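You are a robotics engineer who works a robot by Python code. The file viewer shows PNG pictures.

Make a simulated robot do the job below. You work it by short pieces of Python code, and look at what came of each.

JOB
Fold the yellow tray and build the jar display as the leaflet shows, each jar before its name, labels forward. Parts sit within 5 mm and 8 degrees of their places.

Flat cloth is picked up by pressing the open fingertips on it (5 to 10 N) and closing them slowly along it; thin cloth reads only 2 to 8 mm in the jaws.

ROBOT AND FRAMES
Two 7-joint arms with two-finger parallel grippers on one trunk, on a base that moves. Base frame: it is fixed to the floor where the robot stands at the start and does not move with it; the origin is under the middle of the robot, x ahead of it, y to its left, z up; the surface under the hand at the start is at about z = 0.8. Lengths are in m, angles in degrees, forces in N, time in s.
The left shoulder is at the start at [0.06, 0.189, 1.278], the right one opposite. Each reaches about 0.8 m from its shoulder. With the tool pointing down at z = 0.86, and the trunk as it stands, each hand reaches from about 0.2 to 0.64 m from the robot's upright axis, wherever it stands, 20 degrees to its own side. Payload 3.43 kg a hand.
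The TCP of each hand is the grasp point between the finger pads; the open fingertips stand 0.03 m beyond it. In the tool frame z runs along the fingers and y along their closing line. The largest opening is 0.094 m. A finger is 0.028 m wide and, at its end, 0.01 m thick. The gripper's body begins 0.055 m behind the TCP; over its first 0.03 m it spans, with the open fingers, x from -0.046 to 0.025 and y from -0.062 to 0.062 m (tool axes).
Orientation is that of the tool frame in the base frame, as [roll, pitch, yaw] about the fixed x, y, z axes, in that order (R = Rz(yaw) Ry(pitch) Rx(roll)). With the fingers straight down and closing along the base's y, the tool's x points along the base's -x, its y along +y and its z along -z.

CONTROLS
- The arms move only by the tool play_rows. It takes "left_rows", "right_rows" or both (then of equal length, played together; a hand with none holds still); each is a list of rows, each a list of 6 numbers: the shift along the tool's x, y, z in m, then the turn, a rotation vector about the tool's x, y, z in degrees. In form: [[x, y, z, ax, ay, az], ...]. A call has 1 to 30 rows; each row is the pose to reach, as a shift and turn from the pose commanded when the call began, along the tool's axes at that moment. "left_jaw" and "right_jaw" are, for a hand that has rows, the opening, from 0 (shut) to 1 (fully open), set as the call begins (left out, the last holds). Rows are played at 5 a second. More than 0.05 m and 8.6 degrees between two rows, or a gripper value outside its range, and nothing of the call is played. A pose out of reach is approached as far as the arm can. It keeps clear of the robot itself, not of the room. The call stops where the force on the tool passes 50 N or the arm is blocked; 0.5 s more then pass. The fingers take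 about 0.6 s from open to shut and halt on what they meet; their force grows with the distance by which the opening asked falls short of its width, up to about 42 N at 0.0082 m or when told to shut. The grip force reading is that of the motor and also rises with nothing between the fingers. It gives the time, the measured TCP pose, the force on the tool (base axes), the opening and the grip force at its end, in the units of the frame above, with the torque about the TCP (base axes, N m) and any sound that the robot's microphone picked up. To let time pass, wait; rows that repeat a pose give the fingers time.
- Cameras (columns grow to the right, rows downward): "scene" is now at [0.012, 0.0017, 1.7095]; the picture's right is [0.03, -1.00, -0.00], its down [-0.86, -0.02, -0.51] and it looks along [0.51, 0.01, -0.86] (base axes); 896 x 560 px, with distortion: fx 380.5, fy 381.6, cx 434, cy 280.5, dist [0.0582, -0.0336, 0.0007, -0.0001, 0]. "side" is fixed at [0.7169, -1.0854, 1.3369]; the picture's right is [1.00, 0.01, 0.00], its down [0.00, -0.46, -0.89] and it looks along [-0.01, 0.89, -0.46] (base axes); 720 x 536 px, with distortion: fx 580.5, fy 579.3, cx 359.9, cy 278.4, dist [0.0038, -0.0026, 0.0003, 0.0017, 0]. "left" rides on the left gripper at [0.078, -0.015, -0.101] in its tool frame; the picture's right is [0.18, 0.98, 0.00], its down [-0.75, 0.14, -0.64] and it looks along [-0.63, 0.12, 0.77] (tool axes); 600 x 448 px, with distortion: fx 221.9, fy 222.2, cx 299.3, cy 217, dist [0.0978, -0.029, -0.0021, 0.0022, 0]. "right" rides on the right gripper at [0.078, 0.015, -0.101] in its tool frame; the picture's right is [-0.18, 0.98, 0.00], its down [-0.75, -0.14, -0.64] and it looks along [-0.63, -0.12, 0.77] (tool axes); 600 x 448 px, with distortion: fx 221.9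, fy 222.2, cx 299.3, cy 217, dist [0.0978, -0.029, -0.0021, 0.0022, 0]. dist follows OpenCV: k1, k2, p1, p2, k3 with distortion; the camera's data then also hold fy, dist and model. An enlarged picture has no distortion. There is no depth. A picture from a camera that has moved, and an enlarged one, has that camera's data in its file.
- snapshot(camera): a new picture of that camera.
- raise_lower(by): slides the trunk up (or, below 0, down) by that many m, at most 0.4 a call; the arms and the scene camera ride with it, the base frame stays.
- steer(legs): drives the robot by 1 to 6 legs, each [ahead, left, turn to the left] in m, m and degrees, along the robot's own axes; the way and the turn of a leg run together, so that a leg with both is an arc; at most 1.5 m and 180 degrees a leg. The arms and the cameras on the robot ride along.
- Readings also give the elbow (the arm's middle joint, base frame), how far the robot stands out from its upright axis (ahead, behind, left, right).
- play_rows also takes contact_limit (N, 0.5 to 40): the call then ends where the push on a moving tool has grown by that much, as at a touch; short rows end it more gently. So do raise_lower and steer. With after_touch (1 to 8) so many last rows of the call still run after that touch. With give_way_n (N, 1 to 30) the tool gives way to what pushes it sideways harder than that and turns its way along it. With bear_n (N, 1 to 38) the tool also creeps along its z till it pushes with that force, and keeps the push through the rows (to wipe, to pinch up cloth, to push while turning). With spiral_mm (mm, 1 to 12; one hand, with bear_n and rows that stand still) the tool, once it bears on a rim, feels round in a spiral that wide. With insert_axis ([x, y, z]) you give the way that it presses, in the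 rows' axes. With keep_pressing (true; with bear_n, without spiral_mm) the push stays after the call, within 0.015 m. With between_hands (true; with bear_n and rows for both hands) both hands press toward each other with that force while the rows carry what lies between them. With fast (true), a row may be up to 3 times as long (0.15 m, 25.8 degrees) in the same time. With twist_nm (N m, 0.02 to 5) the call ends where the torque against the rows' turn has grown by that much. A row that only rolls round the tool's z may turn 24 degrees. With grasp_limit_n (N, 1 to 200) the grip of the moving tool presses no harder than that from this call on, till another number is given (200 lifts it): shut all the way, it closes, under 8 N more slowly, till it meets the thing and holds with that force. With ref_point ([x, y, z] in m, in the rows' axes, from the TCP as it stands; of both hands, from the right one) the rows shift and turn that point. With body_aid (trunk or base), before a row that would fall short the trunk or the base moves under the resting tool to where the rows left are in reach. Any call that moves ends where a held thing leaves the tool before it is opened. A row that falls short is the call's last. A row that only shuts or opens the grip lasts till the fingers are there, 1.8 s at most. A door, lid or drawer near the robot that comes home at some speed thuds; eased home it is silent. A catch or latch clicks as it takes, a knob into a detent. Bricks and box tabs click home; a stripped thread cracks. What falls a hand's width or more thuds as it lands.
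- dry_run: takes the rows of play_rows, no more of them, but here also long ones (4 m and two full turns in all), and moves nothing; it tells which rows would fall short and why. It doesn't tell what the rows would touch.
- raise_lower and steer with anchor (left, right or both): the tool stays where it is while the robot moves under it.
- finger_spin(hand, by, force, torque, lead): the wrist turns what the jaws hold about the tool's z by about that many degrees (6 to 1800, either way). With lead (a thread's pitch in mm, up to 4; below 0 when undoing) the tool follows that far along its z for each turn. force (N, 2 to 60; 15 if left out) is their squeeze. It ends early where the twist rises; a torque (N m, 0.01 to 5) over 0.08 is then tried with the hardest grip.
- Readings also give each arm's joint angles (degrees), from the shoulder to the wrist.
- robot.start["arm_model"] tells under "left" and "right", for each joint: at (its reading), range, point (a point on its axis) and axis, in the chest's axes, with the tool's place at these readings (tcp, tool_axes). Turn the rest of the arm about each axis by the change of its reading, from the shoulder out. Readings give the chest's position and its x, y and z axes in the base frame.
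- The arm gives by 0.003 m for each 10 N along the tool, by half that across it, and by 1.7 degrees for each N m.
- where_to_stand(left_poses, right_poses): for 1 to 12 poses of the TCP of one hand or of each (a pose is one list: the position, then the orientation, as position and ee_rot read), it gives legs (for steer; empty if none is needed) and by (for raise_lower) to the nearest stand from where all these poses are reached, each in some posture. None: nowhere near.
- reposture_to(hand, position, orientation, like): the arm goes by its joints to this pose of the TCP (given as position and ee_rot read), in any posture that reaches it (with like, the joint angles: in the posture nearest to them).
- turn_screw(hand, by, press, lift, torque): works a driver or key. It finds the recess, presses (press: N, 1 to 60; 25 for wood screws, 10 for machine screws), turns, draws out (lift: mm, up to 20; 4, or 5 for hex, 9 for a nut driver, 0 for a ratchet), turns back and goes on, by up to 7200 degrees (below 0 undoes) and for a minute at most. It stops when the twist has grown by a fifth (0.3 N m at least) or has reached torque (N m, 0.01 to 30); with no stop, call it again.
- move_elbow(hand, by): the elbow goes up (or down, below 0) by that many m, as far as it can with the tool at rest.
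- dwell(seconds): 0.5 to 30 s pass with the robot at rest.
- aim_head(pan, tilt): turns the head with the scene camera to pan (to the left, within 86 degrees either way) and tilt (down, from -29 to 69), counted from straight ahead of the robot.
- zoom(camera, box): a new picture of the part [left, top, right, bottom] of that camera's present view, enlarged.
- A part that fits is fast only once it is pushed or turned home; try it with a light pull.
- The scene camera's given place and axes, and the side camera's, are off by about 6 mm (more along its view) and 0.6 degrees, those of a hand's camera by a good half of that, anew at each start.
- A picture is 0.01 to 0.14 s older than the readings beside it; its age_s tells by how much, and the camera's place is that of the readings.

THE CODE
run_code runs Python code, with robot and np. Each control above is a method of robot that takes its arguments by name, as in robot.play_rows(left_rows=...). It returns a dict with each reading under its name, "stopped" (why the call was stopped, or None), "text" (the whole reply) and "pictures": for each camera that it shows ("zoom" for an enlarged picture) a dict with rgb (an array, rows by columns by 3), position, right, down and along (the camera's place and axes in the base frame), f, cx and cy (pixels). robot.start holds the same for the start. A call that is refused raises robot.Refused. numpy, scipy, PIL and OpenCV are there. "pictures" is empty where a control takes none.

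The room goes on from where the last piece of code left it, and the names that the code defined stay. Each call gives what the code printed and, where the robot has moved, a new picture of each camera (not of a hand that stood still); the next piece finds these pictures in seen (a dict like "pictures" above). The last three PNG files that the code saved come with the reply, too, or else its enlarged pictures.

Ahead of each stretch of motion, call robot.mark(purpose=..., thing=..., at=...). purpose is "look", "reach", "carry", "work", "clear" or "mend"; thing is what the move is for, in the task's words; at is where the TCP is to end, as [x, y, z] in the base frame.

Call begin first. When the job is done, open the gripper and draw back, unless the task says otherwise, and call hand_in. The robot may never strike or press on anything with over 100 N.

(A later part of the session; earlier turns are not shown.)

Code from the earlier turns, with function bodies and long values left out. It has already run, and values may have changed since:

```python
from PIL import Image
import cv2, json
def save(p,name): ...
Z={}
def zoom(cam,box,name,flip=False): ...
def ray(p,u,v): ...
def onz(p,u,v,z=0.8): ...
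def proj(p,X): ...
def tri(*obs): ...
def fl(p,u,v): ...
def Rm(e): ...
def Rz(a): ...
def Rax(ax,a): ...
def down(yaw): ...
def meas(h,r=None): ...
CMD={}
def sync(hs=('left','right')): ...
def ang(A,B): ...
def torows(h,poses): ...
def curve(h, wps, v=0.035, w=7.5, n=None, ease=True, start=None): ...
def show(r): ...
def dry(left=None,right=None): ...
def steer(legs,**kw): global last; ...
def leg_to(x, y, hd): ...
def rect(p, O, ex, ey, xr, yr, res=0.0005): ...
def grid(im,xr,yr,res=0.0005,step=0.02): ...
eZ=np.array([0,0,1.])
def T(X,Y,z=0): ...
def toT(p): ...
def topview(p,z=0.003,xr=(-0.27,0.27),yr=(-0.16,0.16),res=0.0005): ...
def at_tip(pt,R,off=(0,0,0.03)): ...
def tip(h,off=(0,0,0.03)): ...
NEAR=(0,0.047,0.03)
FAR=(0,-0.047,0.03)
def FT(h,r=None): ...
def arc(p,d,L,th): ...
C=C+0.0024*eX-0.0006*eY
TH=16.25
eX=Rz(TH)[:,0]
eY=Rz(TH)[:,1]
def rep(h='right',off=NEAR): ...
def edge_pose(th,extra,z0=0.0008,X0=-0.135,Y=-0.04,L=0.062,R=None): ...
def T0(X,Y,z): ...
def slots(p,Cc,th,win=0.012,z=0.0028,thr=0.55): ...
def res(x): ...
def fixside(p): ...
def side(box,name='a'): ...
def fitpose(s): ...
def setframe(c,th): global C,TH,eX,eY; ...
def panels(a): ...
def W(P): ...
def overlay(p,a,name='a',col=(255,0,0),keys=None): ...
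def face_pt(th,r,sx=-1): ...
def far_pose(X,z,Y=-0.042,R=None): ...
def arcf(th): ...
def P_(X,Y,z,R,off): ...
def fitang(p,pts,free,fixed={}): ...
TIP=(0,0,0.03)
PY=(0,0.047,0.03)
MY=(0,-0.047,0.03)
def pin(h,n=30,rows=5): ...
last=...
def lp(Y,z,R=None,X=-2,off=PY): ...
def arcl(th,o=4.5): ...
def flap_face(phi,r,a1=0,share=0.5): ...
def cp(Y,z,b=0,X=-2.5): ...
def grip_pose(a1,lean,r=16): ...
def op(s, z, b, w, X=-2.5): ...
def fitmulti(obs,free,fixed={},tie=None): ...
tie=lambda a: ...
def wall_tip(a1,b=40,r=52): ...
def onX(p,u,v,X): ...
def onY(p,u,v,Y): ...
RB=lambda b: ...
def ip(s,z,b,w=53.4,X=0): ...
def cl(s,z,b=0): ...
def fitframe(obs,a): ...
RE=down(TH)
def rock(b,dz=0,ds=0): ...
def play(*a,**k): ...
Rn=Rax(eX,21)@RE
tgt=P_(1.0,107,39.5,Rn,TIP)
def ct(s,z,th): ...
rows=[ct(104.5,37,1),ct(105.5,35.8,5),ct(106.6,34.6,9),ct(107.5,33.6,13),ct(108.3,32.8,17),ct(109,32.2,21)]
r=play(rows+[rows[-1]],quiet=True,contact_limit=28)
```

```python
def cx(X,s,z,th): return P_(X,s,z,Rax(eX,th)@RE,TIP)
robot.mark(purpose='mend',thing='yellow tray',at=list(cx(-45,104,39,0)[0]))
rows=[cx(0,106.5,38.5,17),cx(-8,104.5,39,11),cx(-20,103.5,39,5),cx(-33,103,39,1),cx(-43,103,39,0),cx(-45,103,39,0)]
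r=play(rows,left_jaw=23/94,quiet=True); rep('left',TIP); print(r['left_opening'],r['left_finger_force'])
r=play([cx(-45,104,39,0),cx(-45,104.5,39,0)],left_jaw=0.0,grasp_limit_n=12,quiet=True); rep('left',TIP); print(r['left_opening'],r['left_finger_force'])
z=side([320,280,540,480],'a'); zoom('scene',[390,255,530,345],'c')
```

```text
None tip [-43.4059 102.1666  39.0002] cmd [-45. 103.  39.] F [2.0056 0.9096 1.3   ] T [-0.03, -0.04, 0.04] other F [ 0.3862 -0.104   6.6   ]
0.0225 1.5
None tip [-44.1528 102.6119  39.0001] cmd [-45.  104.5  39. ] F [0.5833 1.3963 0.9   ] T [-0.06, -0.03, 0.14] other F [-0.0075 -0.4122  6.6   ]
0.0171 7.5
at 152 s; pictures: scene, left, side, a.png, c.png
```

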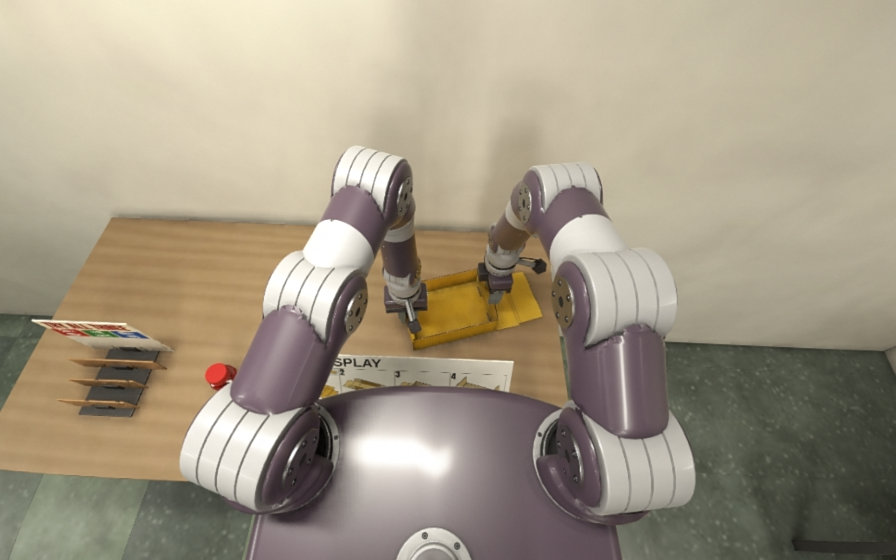

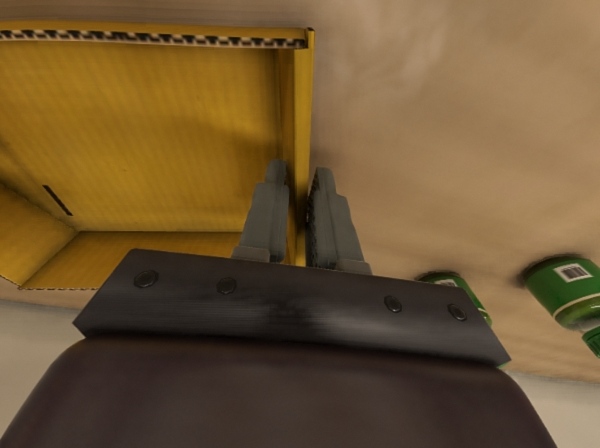

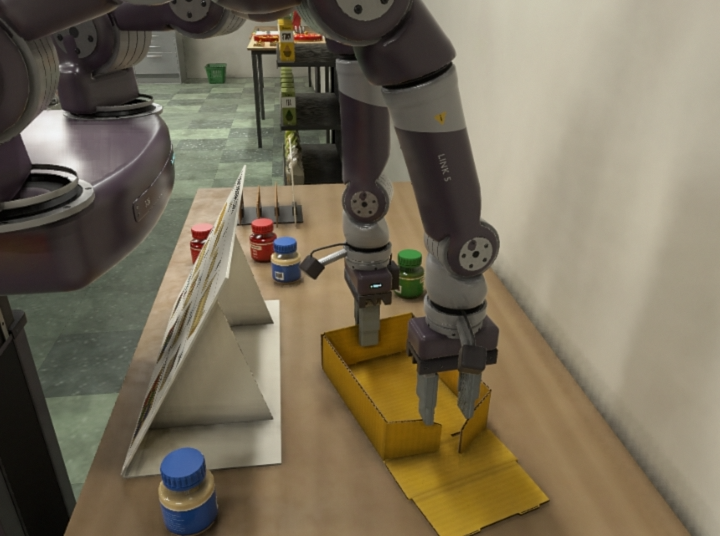

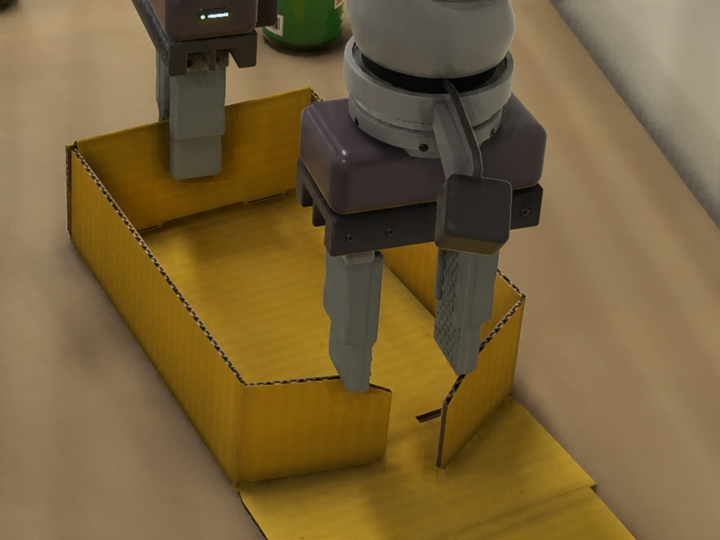

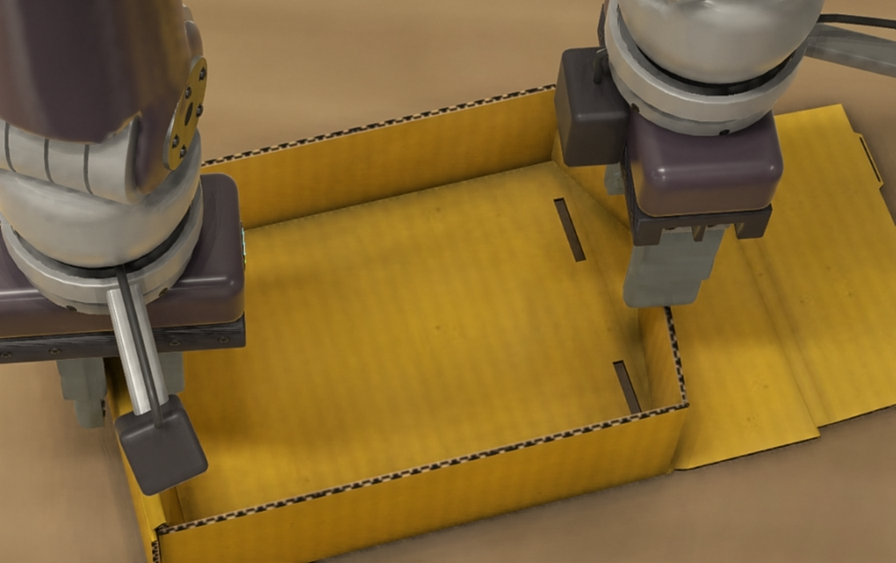

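```python
from scipy.spatial import cKDTree
zz=side([370,400,560,536],'a')
def boxpts(x,y,z,st=5):
    g=[np.linspace(a,b,max(2,int((b-a)/st)+1)) for a,b in (x,y,z)]
    P=np.stack(np.meshgrid(*g,indexing='ij'),-1).reshape(-1,3)
    m=np.zeros(len(P),bool)
    for i,(a,b) in enumerate((x,y,z)): m|=(P[:,i]==a)|(P[:,i]==b)
    return P[m]
def cyl(r,z0,z1,st=6): return np.array([[r*np.cos(t),r*np.sin(t),z] for z in np.arange(z0,z1,st) for t in np.linspace(0,6.28,40)])
def handpts(h,w):
    cy=13 if h=='right' else -13
    L=[boxpts((-14,14),(w/2,w/2+10),(0,30)),boxpts((-14,14),(-w/2-10,-w/2),(0,30)),boxpts((-14,14),(w/2,w/2+15),(-55,0)),boxpts((-14,14),(-w/2-15,-w/2),(-55,0)),
       boxpts((-26,25),(-56,56),(-108,-55)),boxpts((-46,-26),(-22,22),(-102,-55)),cyl(41,-170,-108),cyl(50,-255,-170),boxpts((70,106),(cy-18,cy+18),(-130,-92)),boxpts((35,80),(cy-10,cy+8),(-145,-115))]
    return np.concatenate(L)/1000
def handw(h,pose,w): return pose[0]+handpts(h,w)@pose[1].T
def clear(A,B): return cKDTree(A).query(B)[0].min()*1000
print(meas('left')[0],meas('right')[0])
```

```text
[ 0.719  -0.3213  0.869 ] [ 0.8188 -0.5164  0.8874]
at 152 s; pictures: a.png
```

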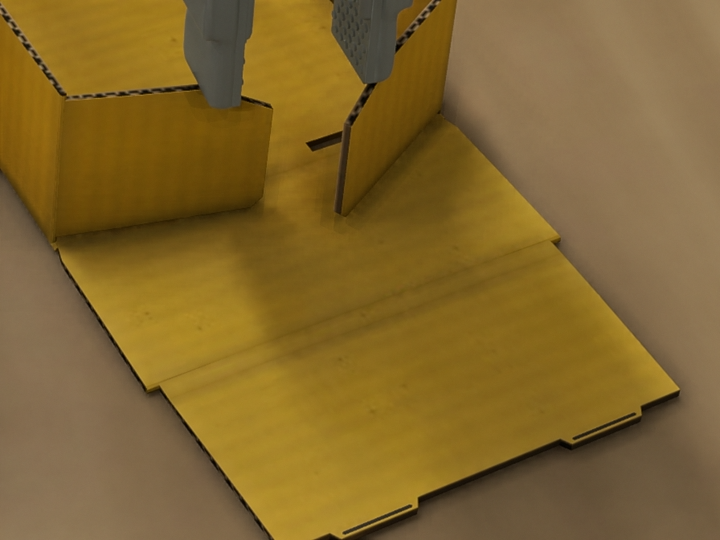

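```python
x,e=fitframe([(zz,'r1',3,0.0014,(146,388)),(zz,'r1',2,0.0014,(559,238)),(zz,'r3',2,0.0014,(679,390))],{}); print(x,e)
THold=TH; setframe(x[:2],x[2]); print('left tip in new frame',tip('left'))
# frame the tray will take when it squares up in the left pinch
pL,RL_=meas('left'); tl=pL+RL_@np.array(TIP); Xg=toT(tl)[0]
Cs=tl-Rz(THold)@np.array([Xg,0.1045,0]); Cs[2]=0.8; print(Cs,Xg)
ex_,ey_=Rz(THold)[:,0],Rz(THold)[:,1]
HL=handw('left',(pL,RL_),12)
sh=np.array([0.3317,-0.4577,1.28])+Rz(8.9)@np.array([0.06,-0.189,0])
for yaw in (90,60,30,0):
  for g in (25,35,45):
    for lean in (0,12,22):
        R=Rax(ey_,lean)@Rax(ex_,g)@down(THold+yaw)
        pt=Cs+ex_*0.056+ey_*0.101+[0,0,0.072]
        pose=at_tip(pt,R); H=handw('right',pose,0); wr=pose[0]-R[:,2]*0.205
        c=clear(HL,H)
        if c>8: print(yaw,g,lean,round(c),'reach',round(np.linalg.norm(wr-sh),3),'low',round(H[len(H)//3:,2].min()-0.8,3))
```

```text
[ 0.7658 -0.4103 24.9917] [-0.3  0.4  0.8 -0.3 -0.4 -0.2]
left tip in new frame [ -4.7448 100.3654  39.0001]
[ 0.7508 -0.421   0.8   ] -0.004744822744272127
90 35 22 8 reach 0.56 low 0.102
90 45 22 8 reach 0.557 low 0.081
30 45 22 16 reach 0.557 low 0.085
0 35 22 8 reach 0.56 low 0.108
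0 45 12 12 reach 0.529 low 0.093
0 45 22 20 reach 0.557 low 0.093
at 152 s; pictures: none, as the robot has not moved
```

```python
r=play([CMD['left']],left_jaw=0.0,grasp_limit_n=16,quiet=True); print(r['left_opening'],r['left_finger_force'])
sync(['right']); p,R=CMD['right']
robot.mark(purpose='reach',thing='yellow tray',at=list(Cs+ex_*0.06+ey_*0.08+[0,0,0.10]))
r=play(right=[(p+[0,0,0.008],R),(p+[0,0,0.028],R)],quiet=True); rep('right',TIP); rep('left',TIP); print(r['left_opening'],r['left_finger_force'])
zz=side([320,280,560,536],'a'); zoom('scene',[390,255,530,355],'c')
```

```text
0.0155 13.5
None tip [   4.6381 -120.8481   84.5004] cmd [   3.1142 -118.7347   85.4007] F [-0.1083 -0.9425 -0.4   ] T [0.04, -0.03, 0.0] other F [-0.2051 -0.6767  1.3   ]
None tip [ -3.7944 100.5681  38.4004] cmd [ -5.2542 102.3712  39.    ] F [-0.2051 -0.6767  1.3   ] T [-0.12, -0.02, 0.0] other F [-0.1083 -0.9425 -0.4   ]
0.0106 16.4
at 154 s; pictures: scene, right, left, side, a.png, c.png
```

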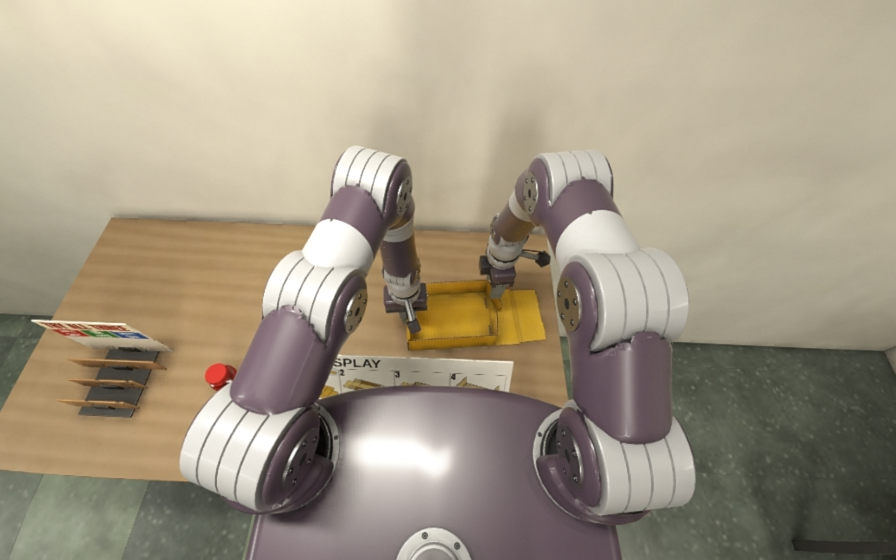

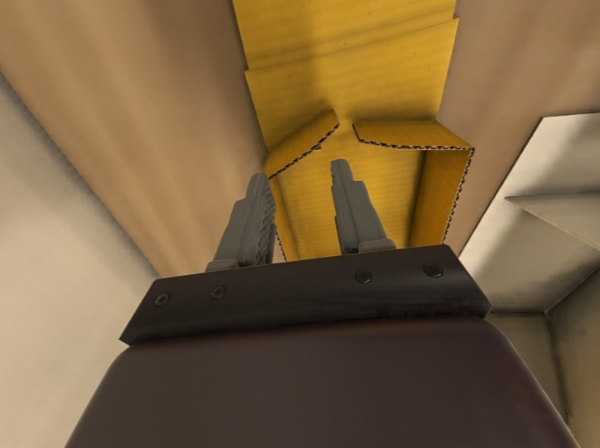

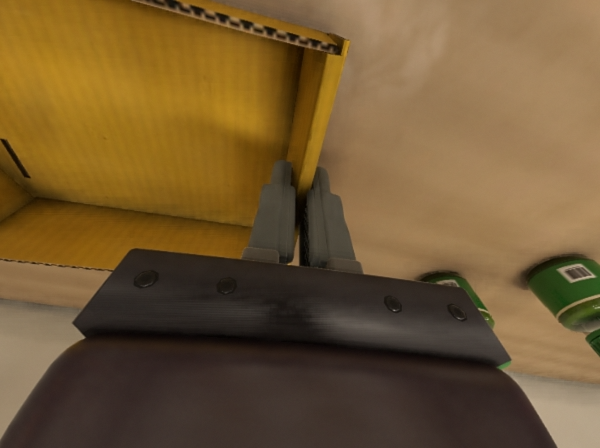

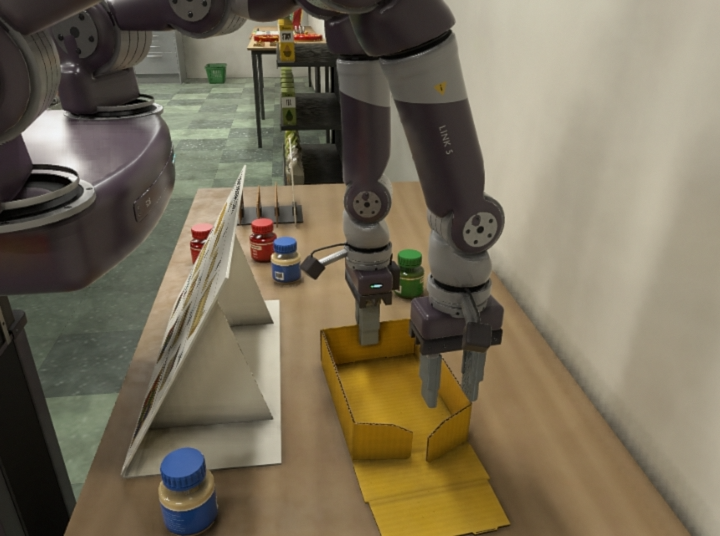

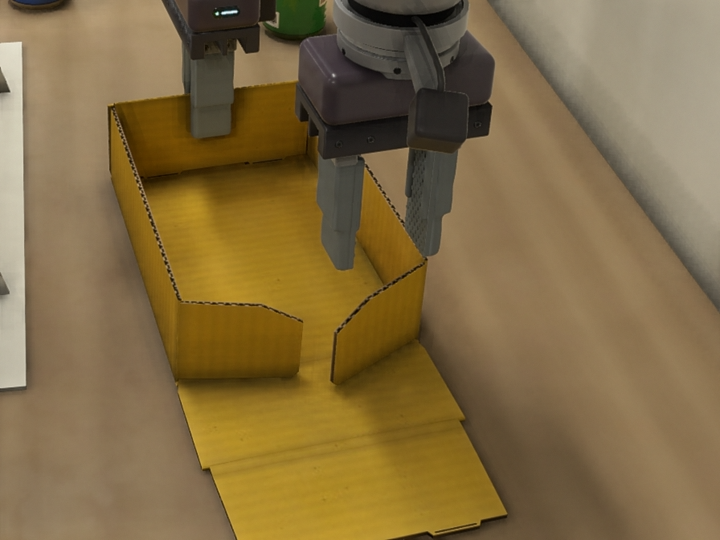

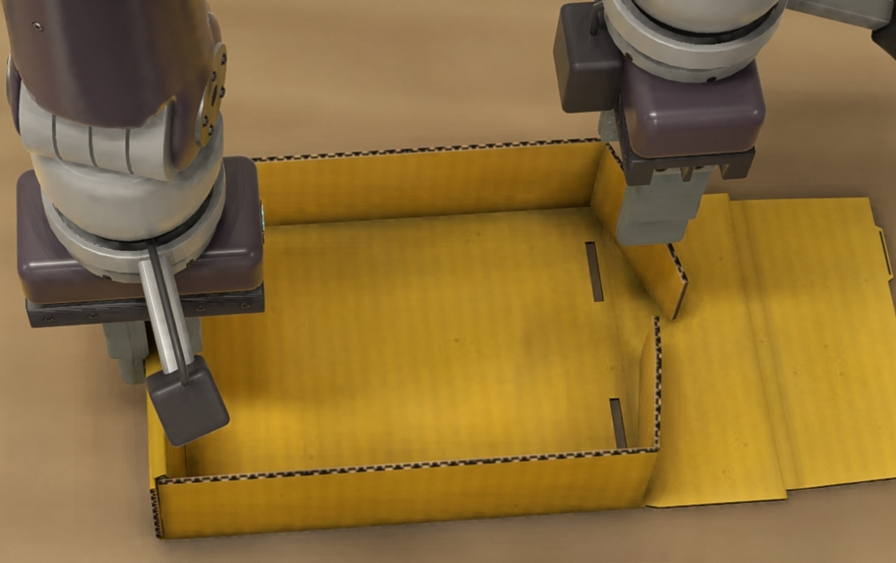

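```python
x,e=fitframe([(zz,'r1',3,0.0014,(202,468)),(zz,'r1',2,0.0014,(466,418)),(zz,'r3',2,0.0014,(507,514))],{}); print(x,e)
setframe(x[:2],x[2]); RE=down(TH); RR0=down(TH+90); print('left tip',tip('left'))
Rp_=Rax(eY,18)@Rax(eX,45)@down(TH+10)
cor=np.array([[a,b,30] for a in (-14,14) for b in (-10,10)])/1000
print(np.round((cor-[0,0,0.03])@Rp_.T@Rz(TH)*1000,1))
def contact(pose):
    P=np.array([[a,b,c] for a in np.arange(-14,14.1,.5) for b in np.arange(-10,10.1,.25) for c in (30,)])/1000
    Q=(pose[0]+P@pose[1].T-C)@Rz(TH); m=(Q[:,1]>0.1003)&(Q[:,1]<0.108)&(Q[:,0]<0.074); i=np.argmin(np.where(m,Q[:,2],9)); return Q[i]*1000,P[i]*1000
pp=P_(50,99,80,Rp_,TIP); print(contact(pp))
HL=handw('left',meas('left'),11); print(clear(HL,handw('right',pp,0)),clear(HL,handw('right',(pp[0]-[0,0,0.008],Rp_),0)))
sync(['right'])
mid=P_(60,-20,100,Rax(eY,9)@Rax(eX,22)@down(TH+50),TIP)
Rp=curve('right',[mid,P_(52,70,95,Rp_,TIP),P_(50,99,85,Rp_,TIP)],v=0.03,w=8)
print(len(Rp),[round(clear(HL,handw('right',q,0))) for q in Rp]); dry(right=Rp)
```

```text
[ 0.7507 -0.418  14.3519] [-0.1  0.1  0.2  0.  -0.  -0.1]
left tip [ -5.8174 101.8242  38.4004]
[[ 13.1  -5.2  -9.8]
 [ 14.1   8.7   4.5]
 [-14.1  -8.7  -4.5]
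 [-13.1   5.2   9.8]]
(array([ 63.6187, 100.3708,  77.0164]), array([-14. ,  -0.5,  30. ]))
6.51290409788975 9.609126036054084
15 [107, 96, 89, 80, 69, 63, 61, 58, 47, 37, 28, 23, 19, 6, 5]
right hand would fall short: row 12, 13, 14, 15 (row 12: joint 3, 6 at its end (1 is at the shoulder); short by 0.006 m and 4.0 degrees; another posture of the arm reaches the last pose; with body_aid the robot looks for a place from which the rows are in reach)
at 154 s; pictures: scene, side
```

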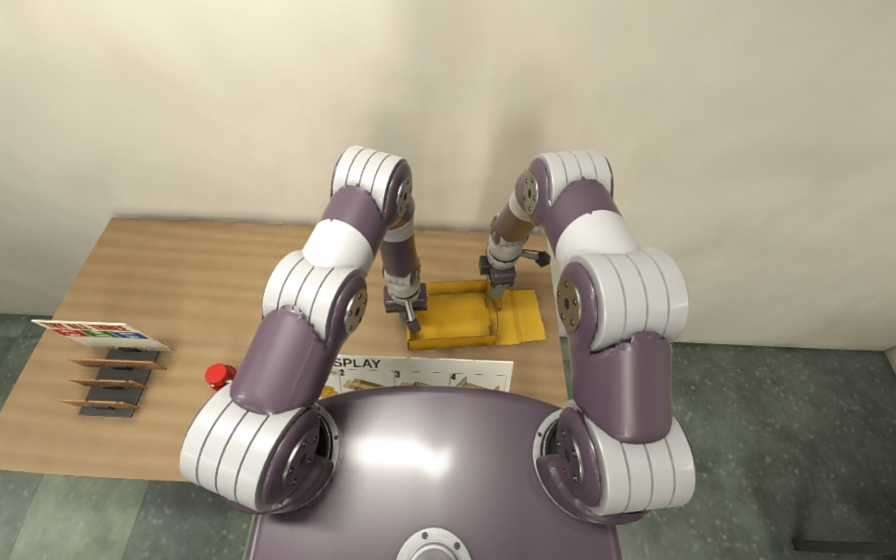

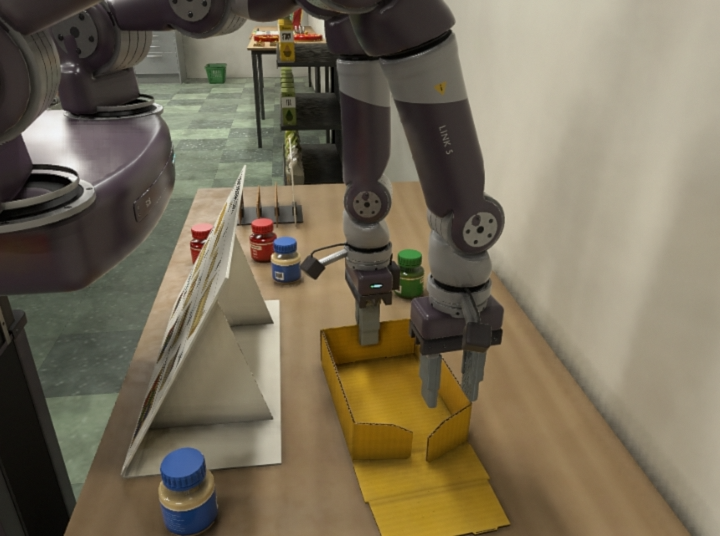

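```python
import inspect
print(last['text'])
print(TIP,PY,MY,NEAR,FAR)
for c in ['scene','side','left','right']:
    p=robot.snapshot(camera=c)['pictures'][c]; Z['now_'+c]=p
im=Image.new('RGB',(896+720,560+448))
im.paste(Image.fromarray(Z['now_scene']['rgb']),(0,0)); im.paste(Image.fromarray(Z['now_side']['rgb']),(896,0))
im.paste(Image.fromarray(Z['now_left']['rgb']),(0,560)); im.paste(Image.fromarray(Z['now_right']['rgb']),(620,560))
im.save('all.png')
```

```text
t: 154.2
left_position: [0.7198, -0.3206, 0.8684]
left_ee_rot: [-179.7, 0.0, -165.3]
left_wrist_force: [0.1, -0.7, 1.3]
left_ft_torque: [-0.12, -0.02, 0.0]
left_opening: 0.0106
left_finger_force: 16.4
left_joint angles: [-18.3, 74.9, -4.8, 107.3, 6.4, 2.2, 17.5]
left_elbow: [0.6717, -0.3125, 1.3442]
right_position: [0.8209, -0.5178, 0.9145]
right_ee_rot: [-179.8, -0.2, -75.0]
right_wrist_force: [0.3, -0.9, -0.4]
right_ft_torque: [0.04, -0.03, 0.0]
right_opening: 0.0412
right_finger_force: 0.1
right_joint angles: [-7.4, 51.3, 33.1, 74.9, -0.9, 20.4, -87.6]
right_elbow: [0.6923, -0.5551, 1.3621]
right joints allow a turn about the tool's z of: [260.0, -80.0]
trunk travel left (down, up): [-0.854, 0.136]
robot x, y, heading: [0.3316, -0.4577, 8.9]
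stands out: [0.524, 0.262, 0.271, 0.267]
chest position: [0.3348, -0.4584, 1.281]
chest axes: [[0.9872, 0.1594, -0.0024], [-0.1594, 0.9872, 0.0002], [0.0024, 0.0002, 1.0]]
head pan, tilt: [1.5, 59.6]
stops so far: 2, the hardest at 65 N
(0, 0, 0.03) (0, 0.047, 0.03) (0, -0.047, 0.03) (0, 0.047, 0.03) (0, -0.047, 0.03)
at 154 s; pictures: all.png
```

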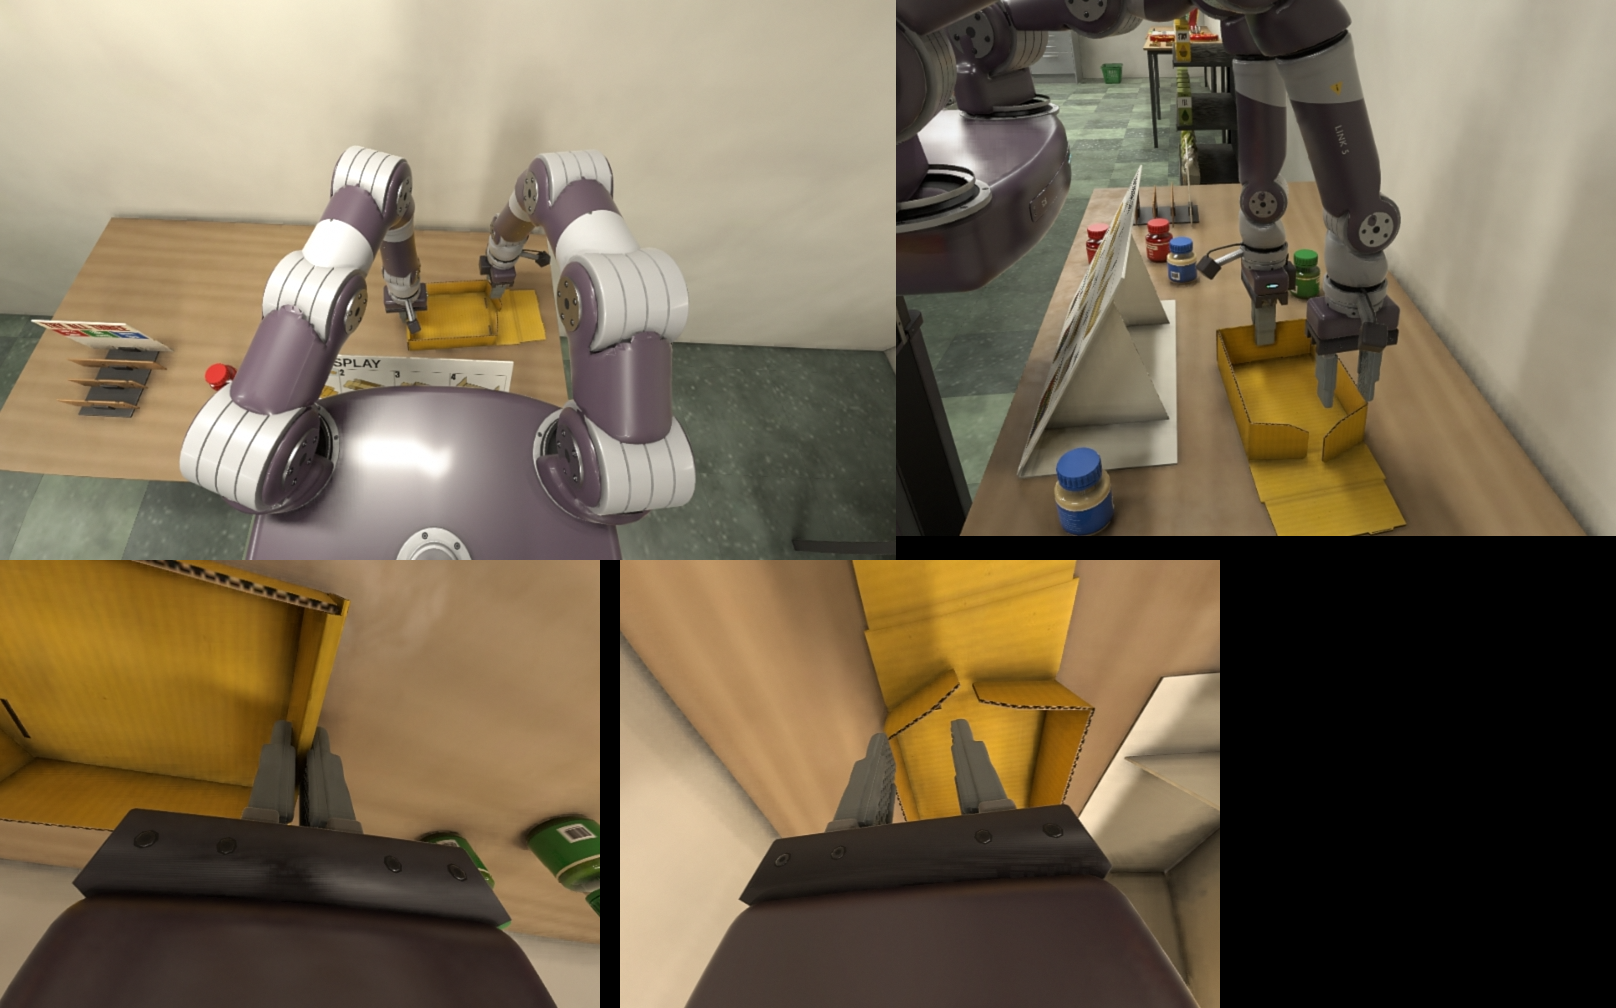

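```python
side([310,290,450,395],'a')
zoom('left',[200,20,420,220],'b')
zoom('right',[200,80,480,290],'c')
```

```text
at 154 s; pictures: a.png, b.png, c.png
```

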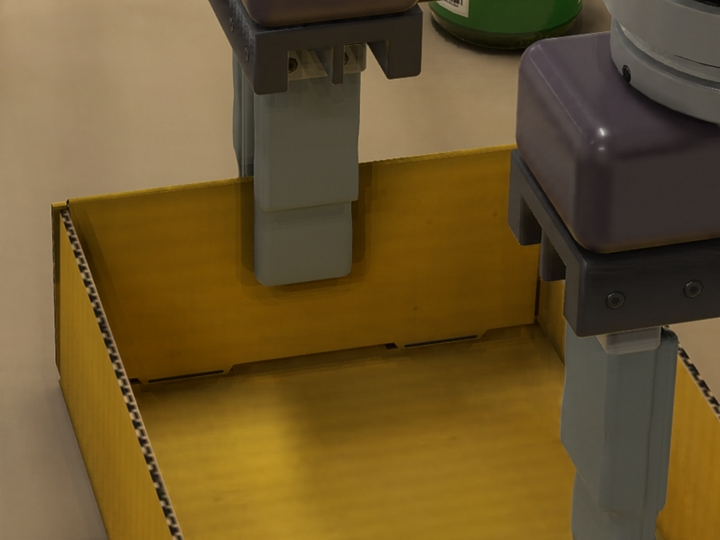

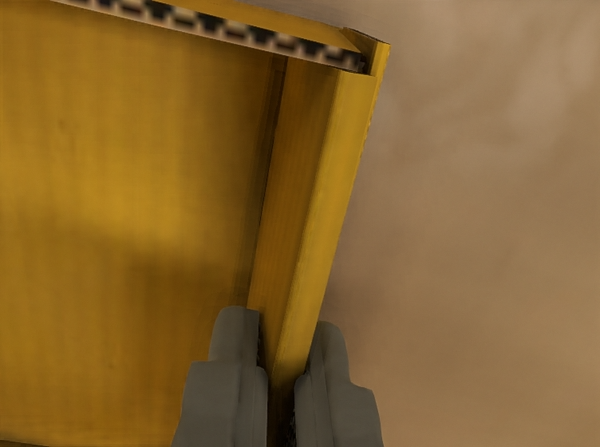

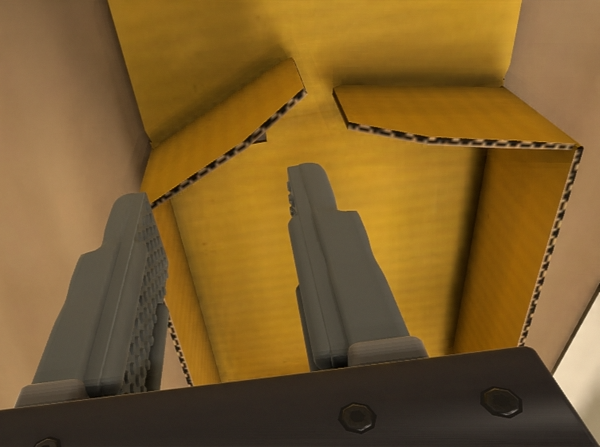

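```python
z=side([320,315,440,404],None)
im=z['rgb']
a=Image.fromarray(im[200:340,60:560]).resize((1500,420),Image.BICUBIC)
a=np.clip((np.array(a)/255.)**0.7*255*1.2,0,255).astype(np.uint8)
Image.fromarray(a).save('a.png')
# rectify on the plane Y=101.1
r=rect(z,T(0,0.1011,0),eX,eZ,(-0.085,0.085),(-0.01,0.075),0.000125)
r=np.clip((r/255.)**0.7*255*1.2,0,255).astype(np.uint8).copy()
for zz in (0,2.8,5.9,65.4,66.8):
    v=int((75-zz)/0.125); cv2.line(r,(0,v),(40,v),(255,0,0),1); cv2.line(r,(640,v),(720,v),(255,0,0),1)
Image.fromarray(r).save('b.png')
```

```text
at 154 s; pictures: a.png, b.png
```

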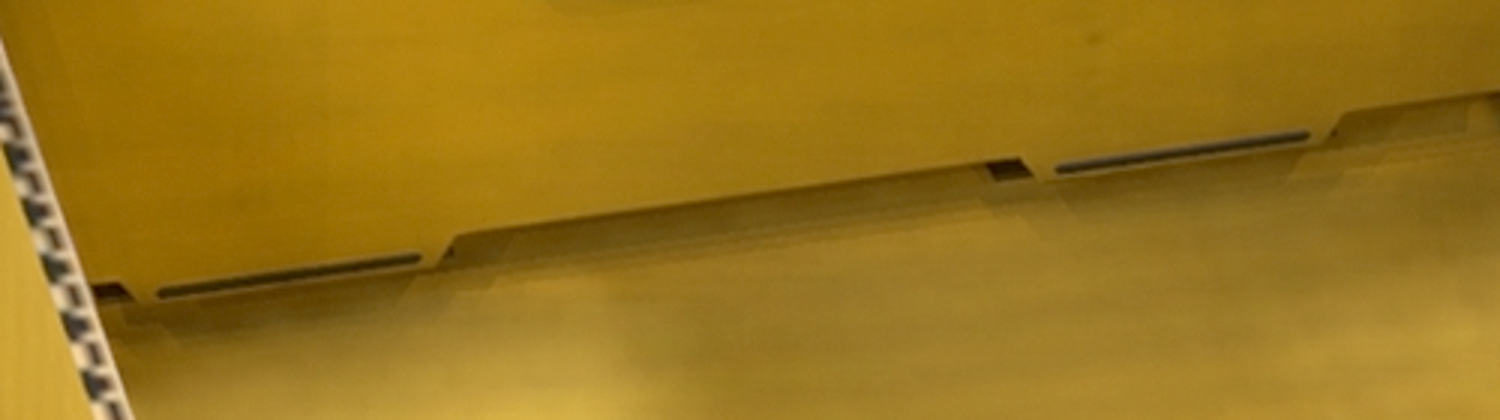

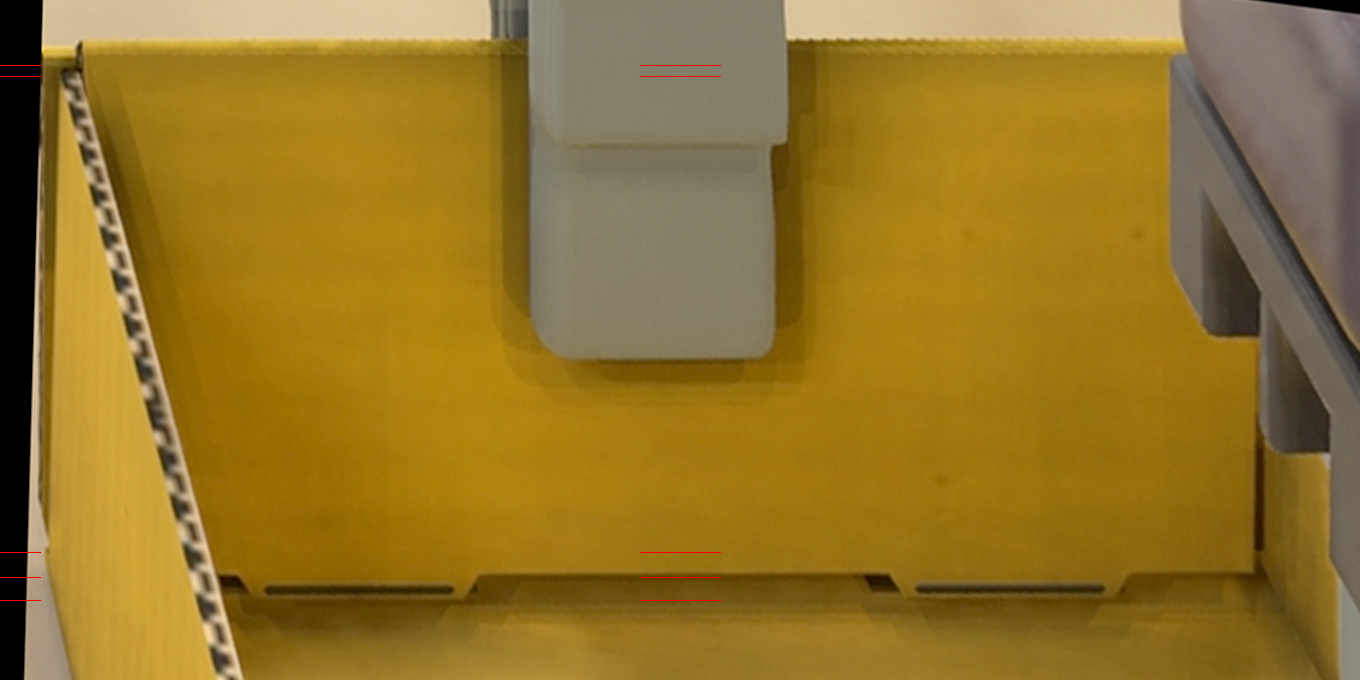

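```python
z=zoom('left',[255,25,365,185],'c'); 
print(toT(z['position'])*1000, z['rgb'].shape, z['f'])
a=np.clip((z['rgb']/255.)**0.6*255*1.1,0,255).astype(np.uint8)
Image.fromarray(a).resize((a.shape[1]*2,a.shape[0]*2),Image.BICUBIC).save('c.png')
z2=zoom('left',[275,35,335,105],'b')
a=np.clip((z2['rgb']/255.)**0.6*255*1.1,0,255).astype(np.uint8)
Image.fromarray(a).resize((a.shape[1]*2,a.shape[0]*2),Image.BICUBIC).save('b.png')
print(z2['rgb'].shape)
print(toT(Z['now_right']['position'])*1000, toT(Z['now_scene']['position'])*1000, toT(fixside(Z['now_side'])['position'])*1000)
```

```text
[-81.6448  87.2161 169.1   ] (447, 600, 3) 662.2
(447, 600, 3)
[  28.9506 -190.5672  216.5   ] [-401.9657   65.3335  912.8   ] [-196.9155 -635.5749  534.9189]
at 154 s; pictures: c.png, b.png
```

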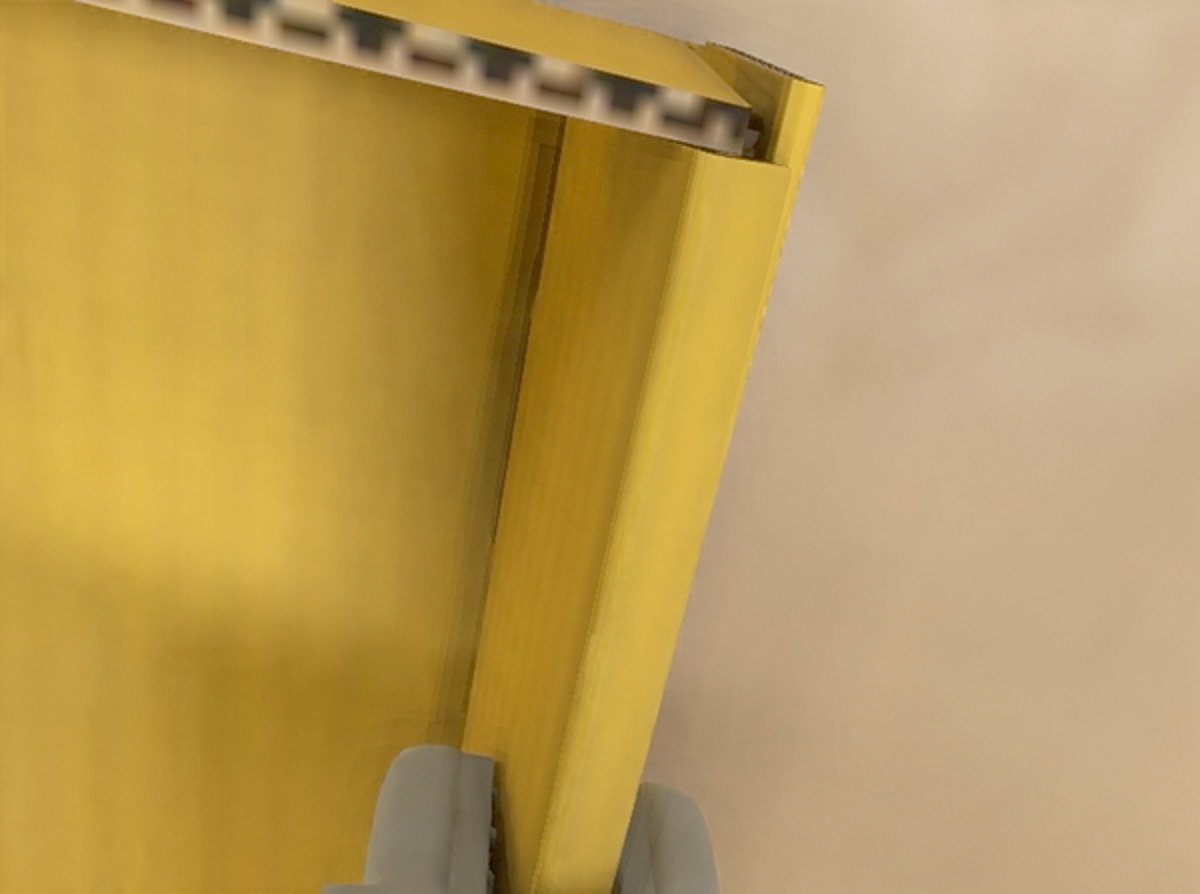

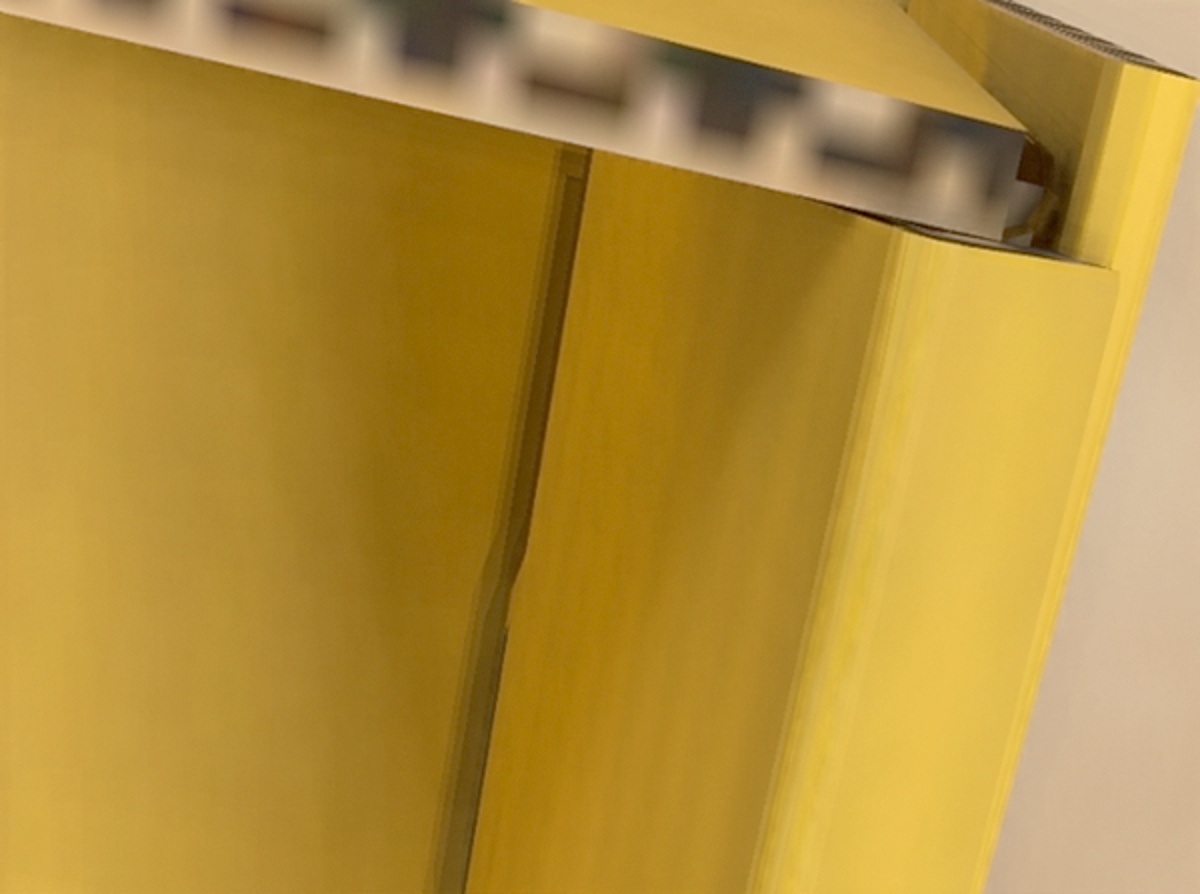

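```python
z=Z['c']
def rr(z,zz,xr,yr,res):
    r=rect(z,T(0,0,zz),eY,-eX,yr,(-xr[1],-xr[0]),res)
    r=np.clip((r/255.)**0.6*255*1.1,0,255).astype(np.uint8).copy()
    for Y in np.arange(np.ceil(yr[0]*200)/200,yr[1],0.005):
        u=int((Y-yr[0])/res); cv2.line(r,(u,0),(u,25),(255,0,0),1); cv2.putText(r,'%d'%round(Y*1000),(u-12,40),0,0.45,(255,0,0),1)
    for X in np.arange(np.ceil(xr[0]*100)/100,xr[1],0.01):
        v=int((X-xr[0])/res); cv2.line(r,(0,v),(25,v),(255,0,0),1); cv2.putText(r,'%d'%round(X*1000),(28,v+4),0,0.45,(255,0,0),1)
    return r
a=rr(z,0.0028,(-0.09,0.03),(0.085,0.135),0.000125); b=rr(z,0.068,(-0.09,0.03),(0.085,0.135),0.000125)
Image.fromarray(np.concatenate([a,b],1)).save('a.png')
```

```text
at 154 s; pictures: a.png
```

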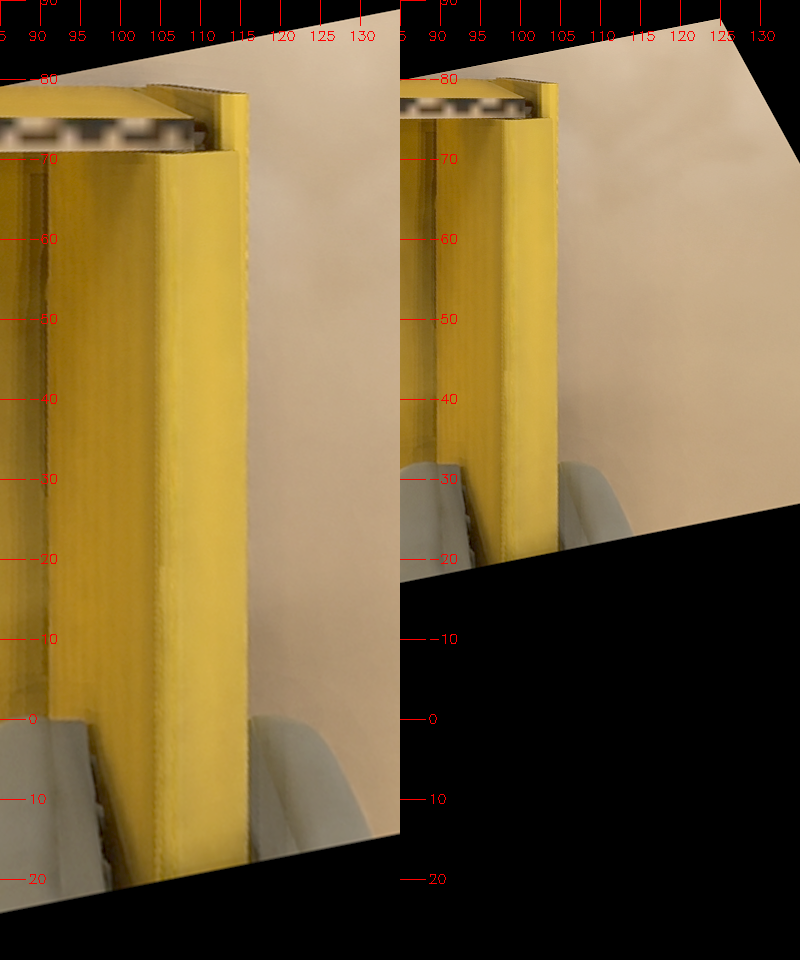

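```python
side([430,490,520,536],'a')
zoom('right',[235,110,365,205],'b')
p=Z['now_scene']; print(proj(p,T(0.04,-0.1018,0.003)),proj(p,T(-0.04,-0.1018,0.003)),proj(p,T(0.04,-0.24,0.003)))
print(proj(Z['now_right'],T(0.04,-0.1018,0.003)),proj(Z['now_right'],T(-0.04,-0.1018,0.003)),proj(Z['now_right'],T(0.04,-0.24,0.003)),proj(Z['now_right'],T(-0.04,-0.24,0.003)))
print(proj(Z['now_left'],T(0.04,-0.1018,0.003)),proj(Z['now_left'],T(-0.04,-0.1018,0.003)))
zoom('left',[0,115,90,205],'c')
print(list(Z.keys()))
```

```text
[[486.2581 306.5708]] [[490.4768 334.7853]] [[537.9717 303.6874]]
[[304.6328 148.1559]] [[389.8708 132.4477]] [[266.4318 -94.0921]] [[ 415.0578 -133.9285]]
[[ 28.0535 159.1411]] [[-38.5577  32.415 ]]
['a', 'b', 'c', 'd', 'e', 'f', 'rackL0', 'jarsS0', 'rackSide0', 'rackS0', 'bR1', 'bL1', 'bS1', 'above', 's67', 'tmp', 'bR2', 'bL2', 'bS2', None, 'now_scene', 'now_side', 'now_left', 'now_right']
at 154 s; pictures: a.png, b.png, c.png
```

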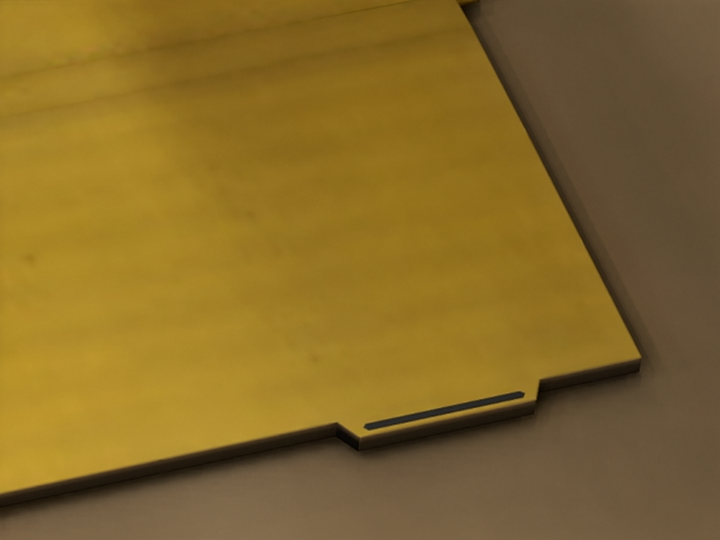

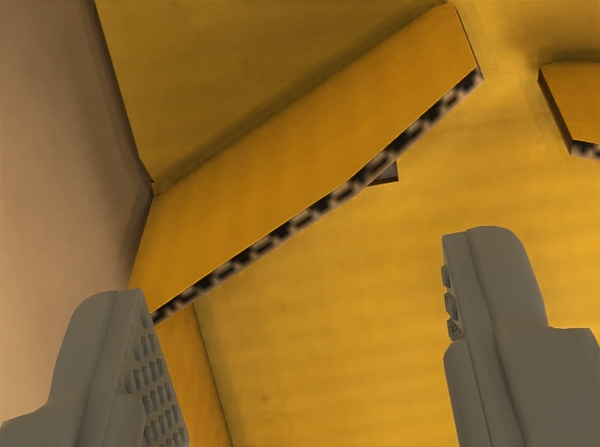

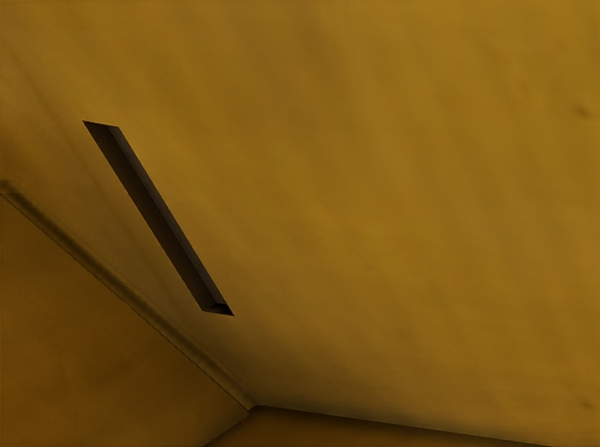

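```python
z=side([400,440,520,529],None)
z1=side([350,400,530,536],None)
def rg(z,zz,xr,yr,res,step=0.01):
    r=rect(z,T(0,0,zz),eX,eY,xr,yr,res)
    r=r.astype(float); r=np.clip((r-40)*1.7,0,255).astype(np.uint8).copy()
    for Y in np.arange(np.ceil(yr[0]/step)*step,yr[1],step):
        v=int((yr[1]-Y)/res); cv2.line(r,(0,v),(25,v),(255,0,0),1); cv2.putText(r,'%d'%round(Y*1000),(28,v+4),0,0.45,(255,0,0),1)
    for X in np.arange(np.ceil(xr[0]/step)*step,xr[1],step):
        u=int((X-xr[0])/res); cv2.line(r,(u,0),(u,15),(255,0,0),1); cv2.putText(r,'%d'%round(X*1000),(u-10,30),0,0.4,(255,0,0),1)
    return r
Image.fromarray(rg(z1,0.0028,(-0.095,0.095),(-0.255,-0.085),0.00016)).save('a.png')
Image.fromarray(rg(z,0.0028,(0.0,0.095),(-0.25,-0.16),0.0001,0.005)).save('b.png')
```

```text
at 154 s; pictures: a.png, b.png
```

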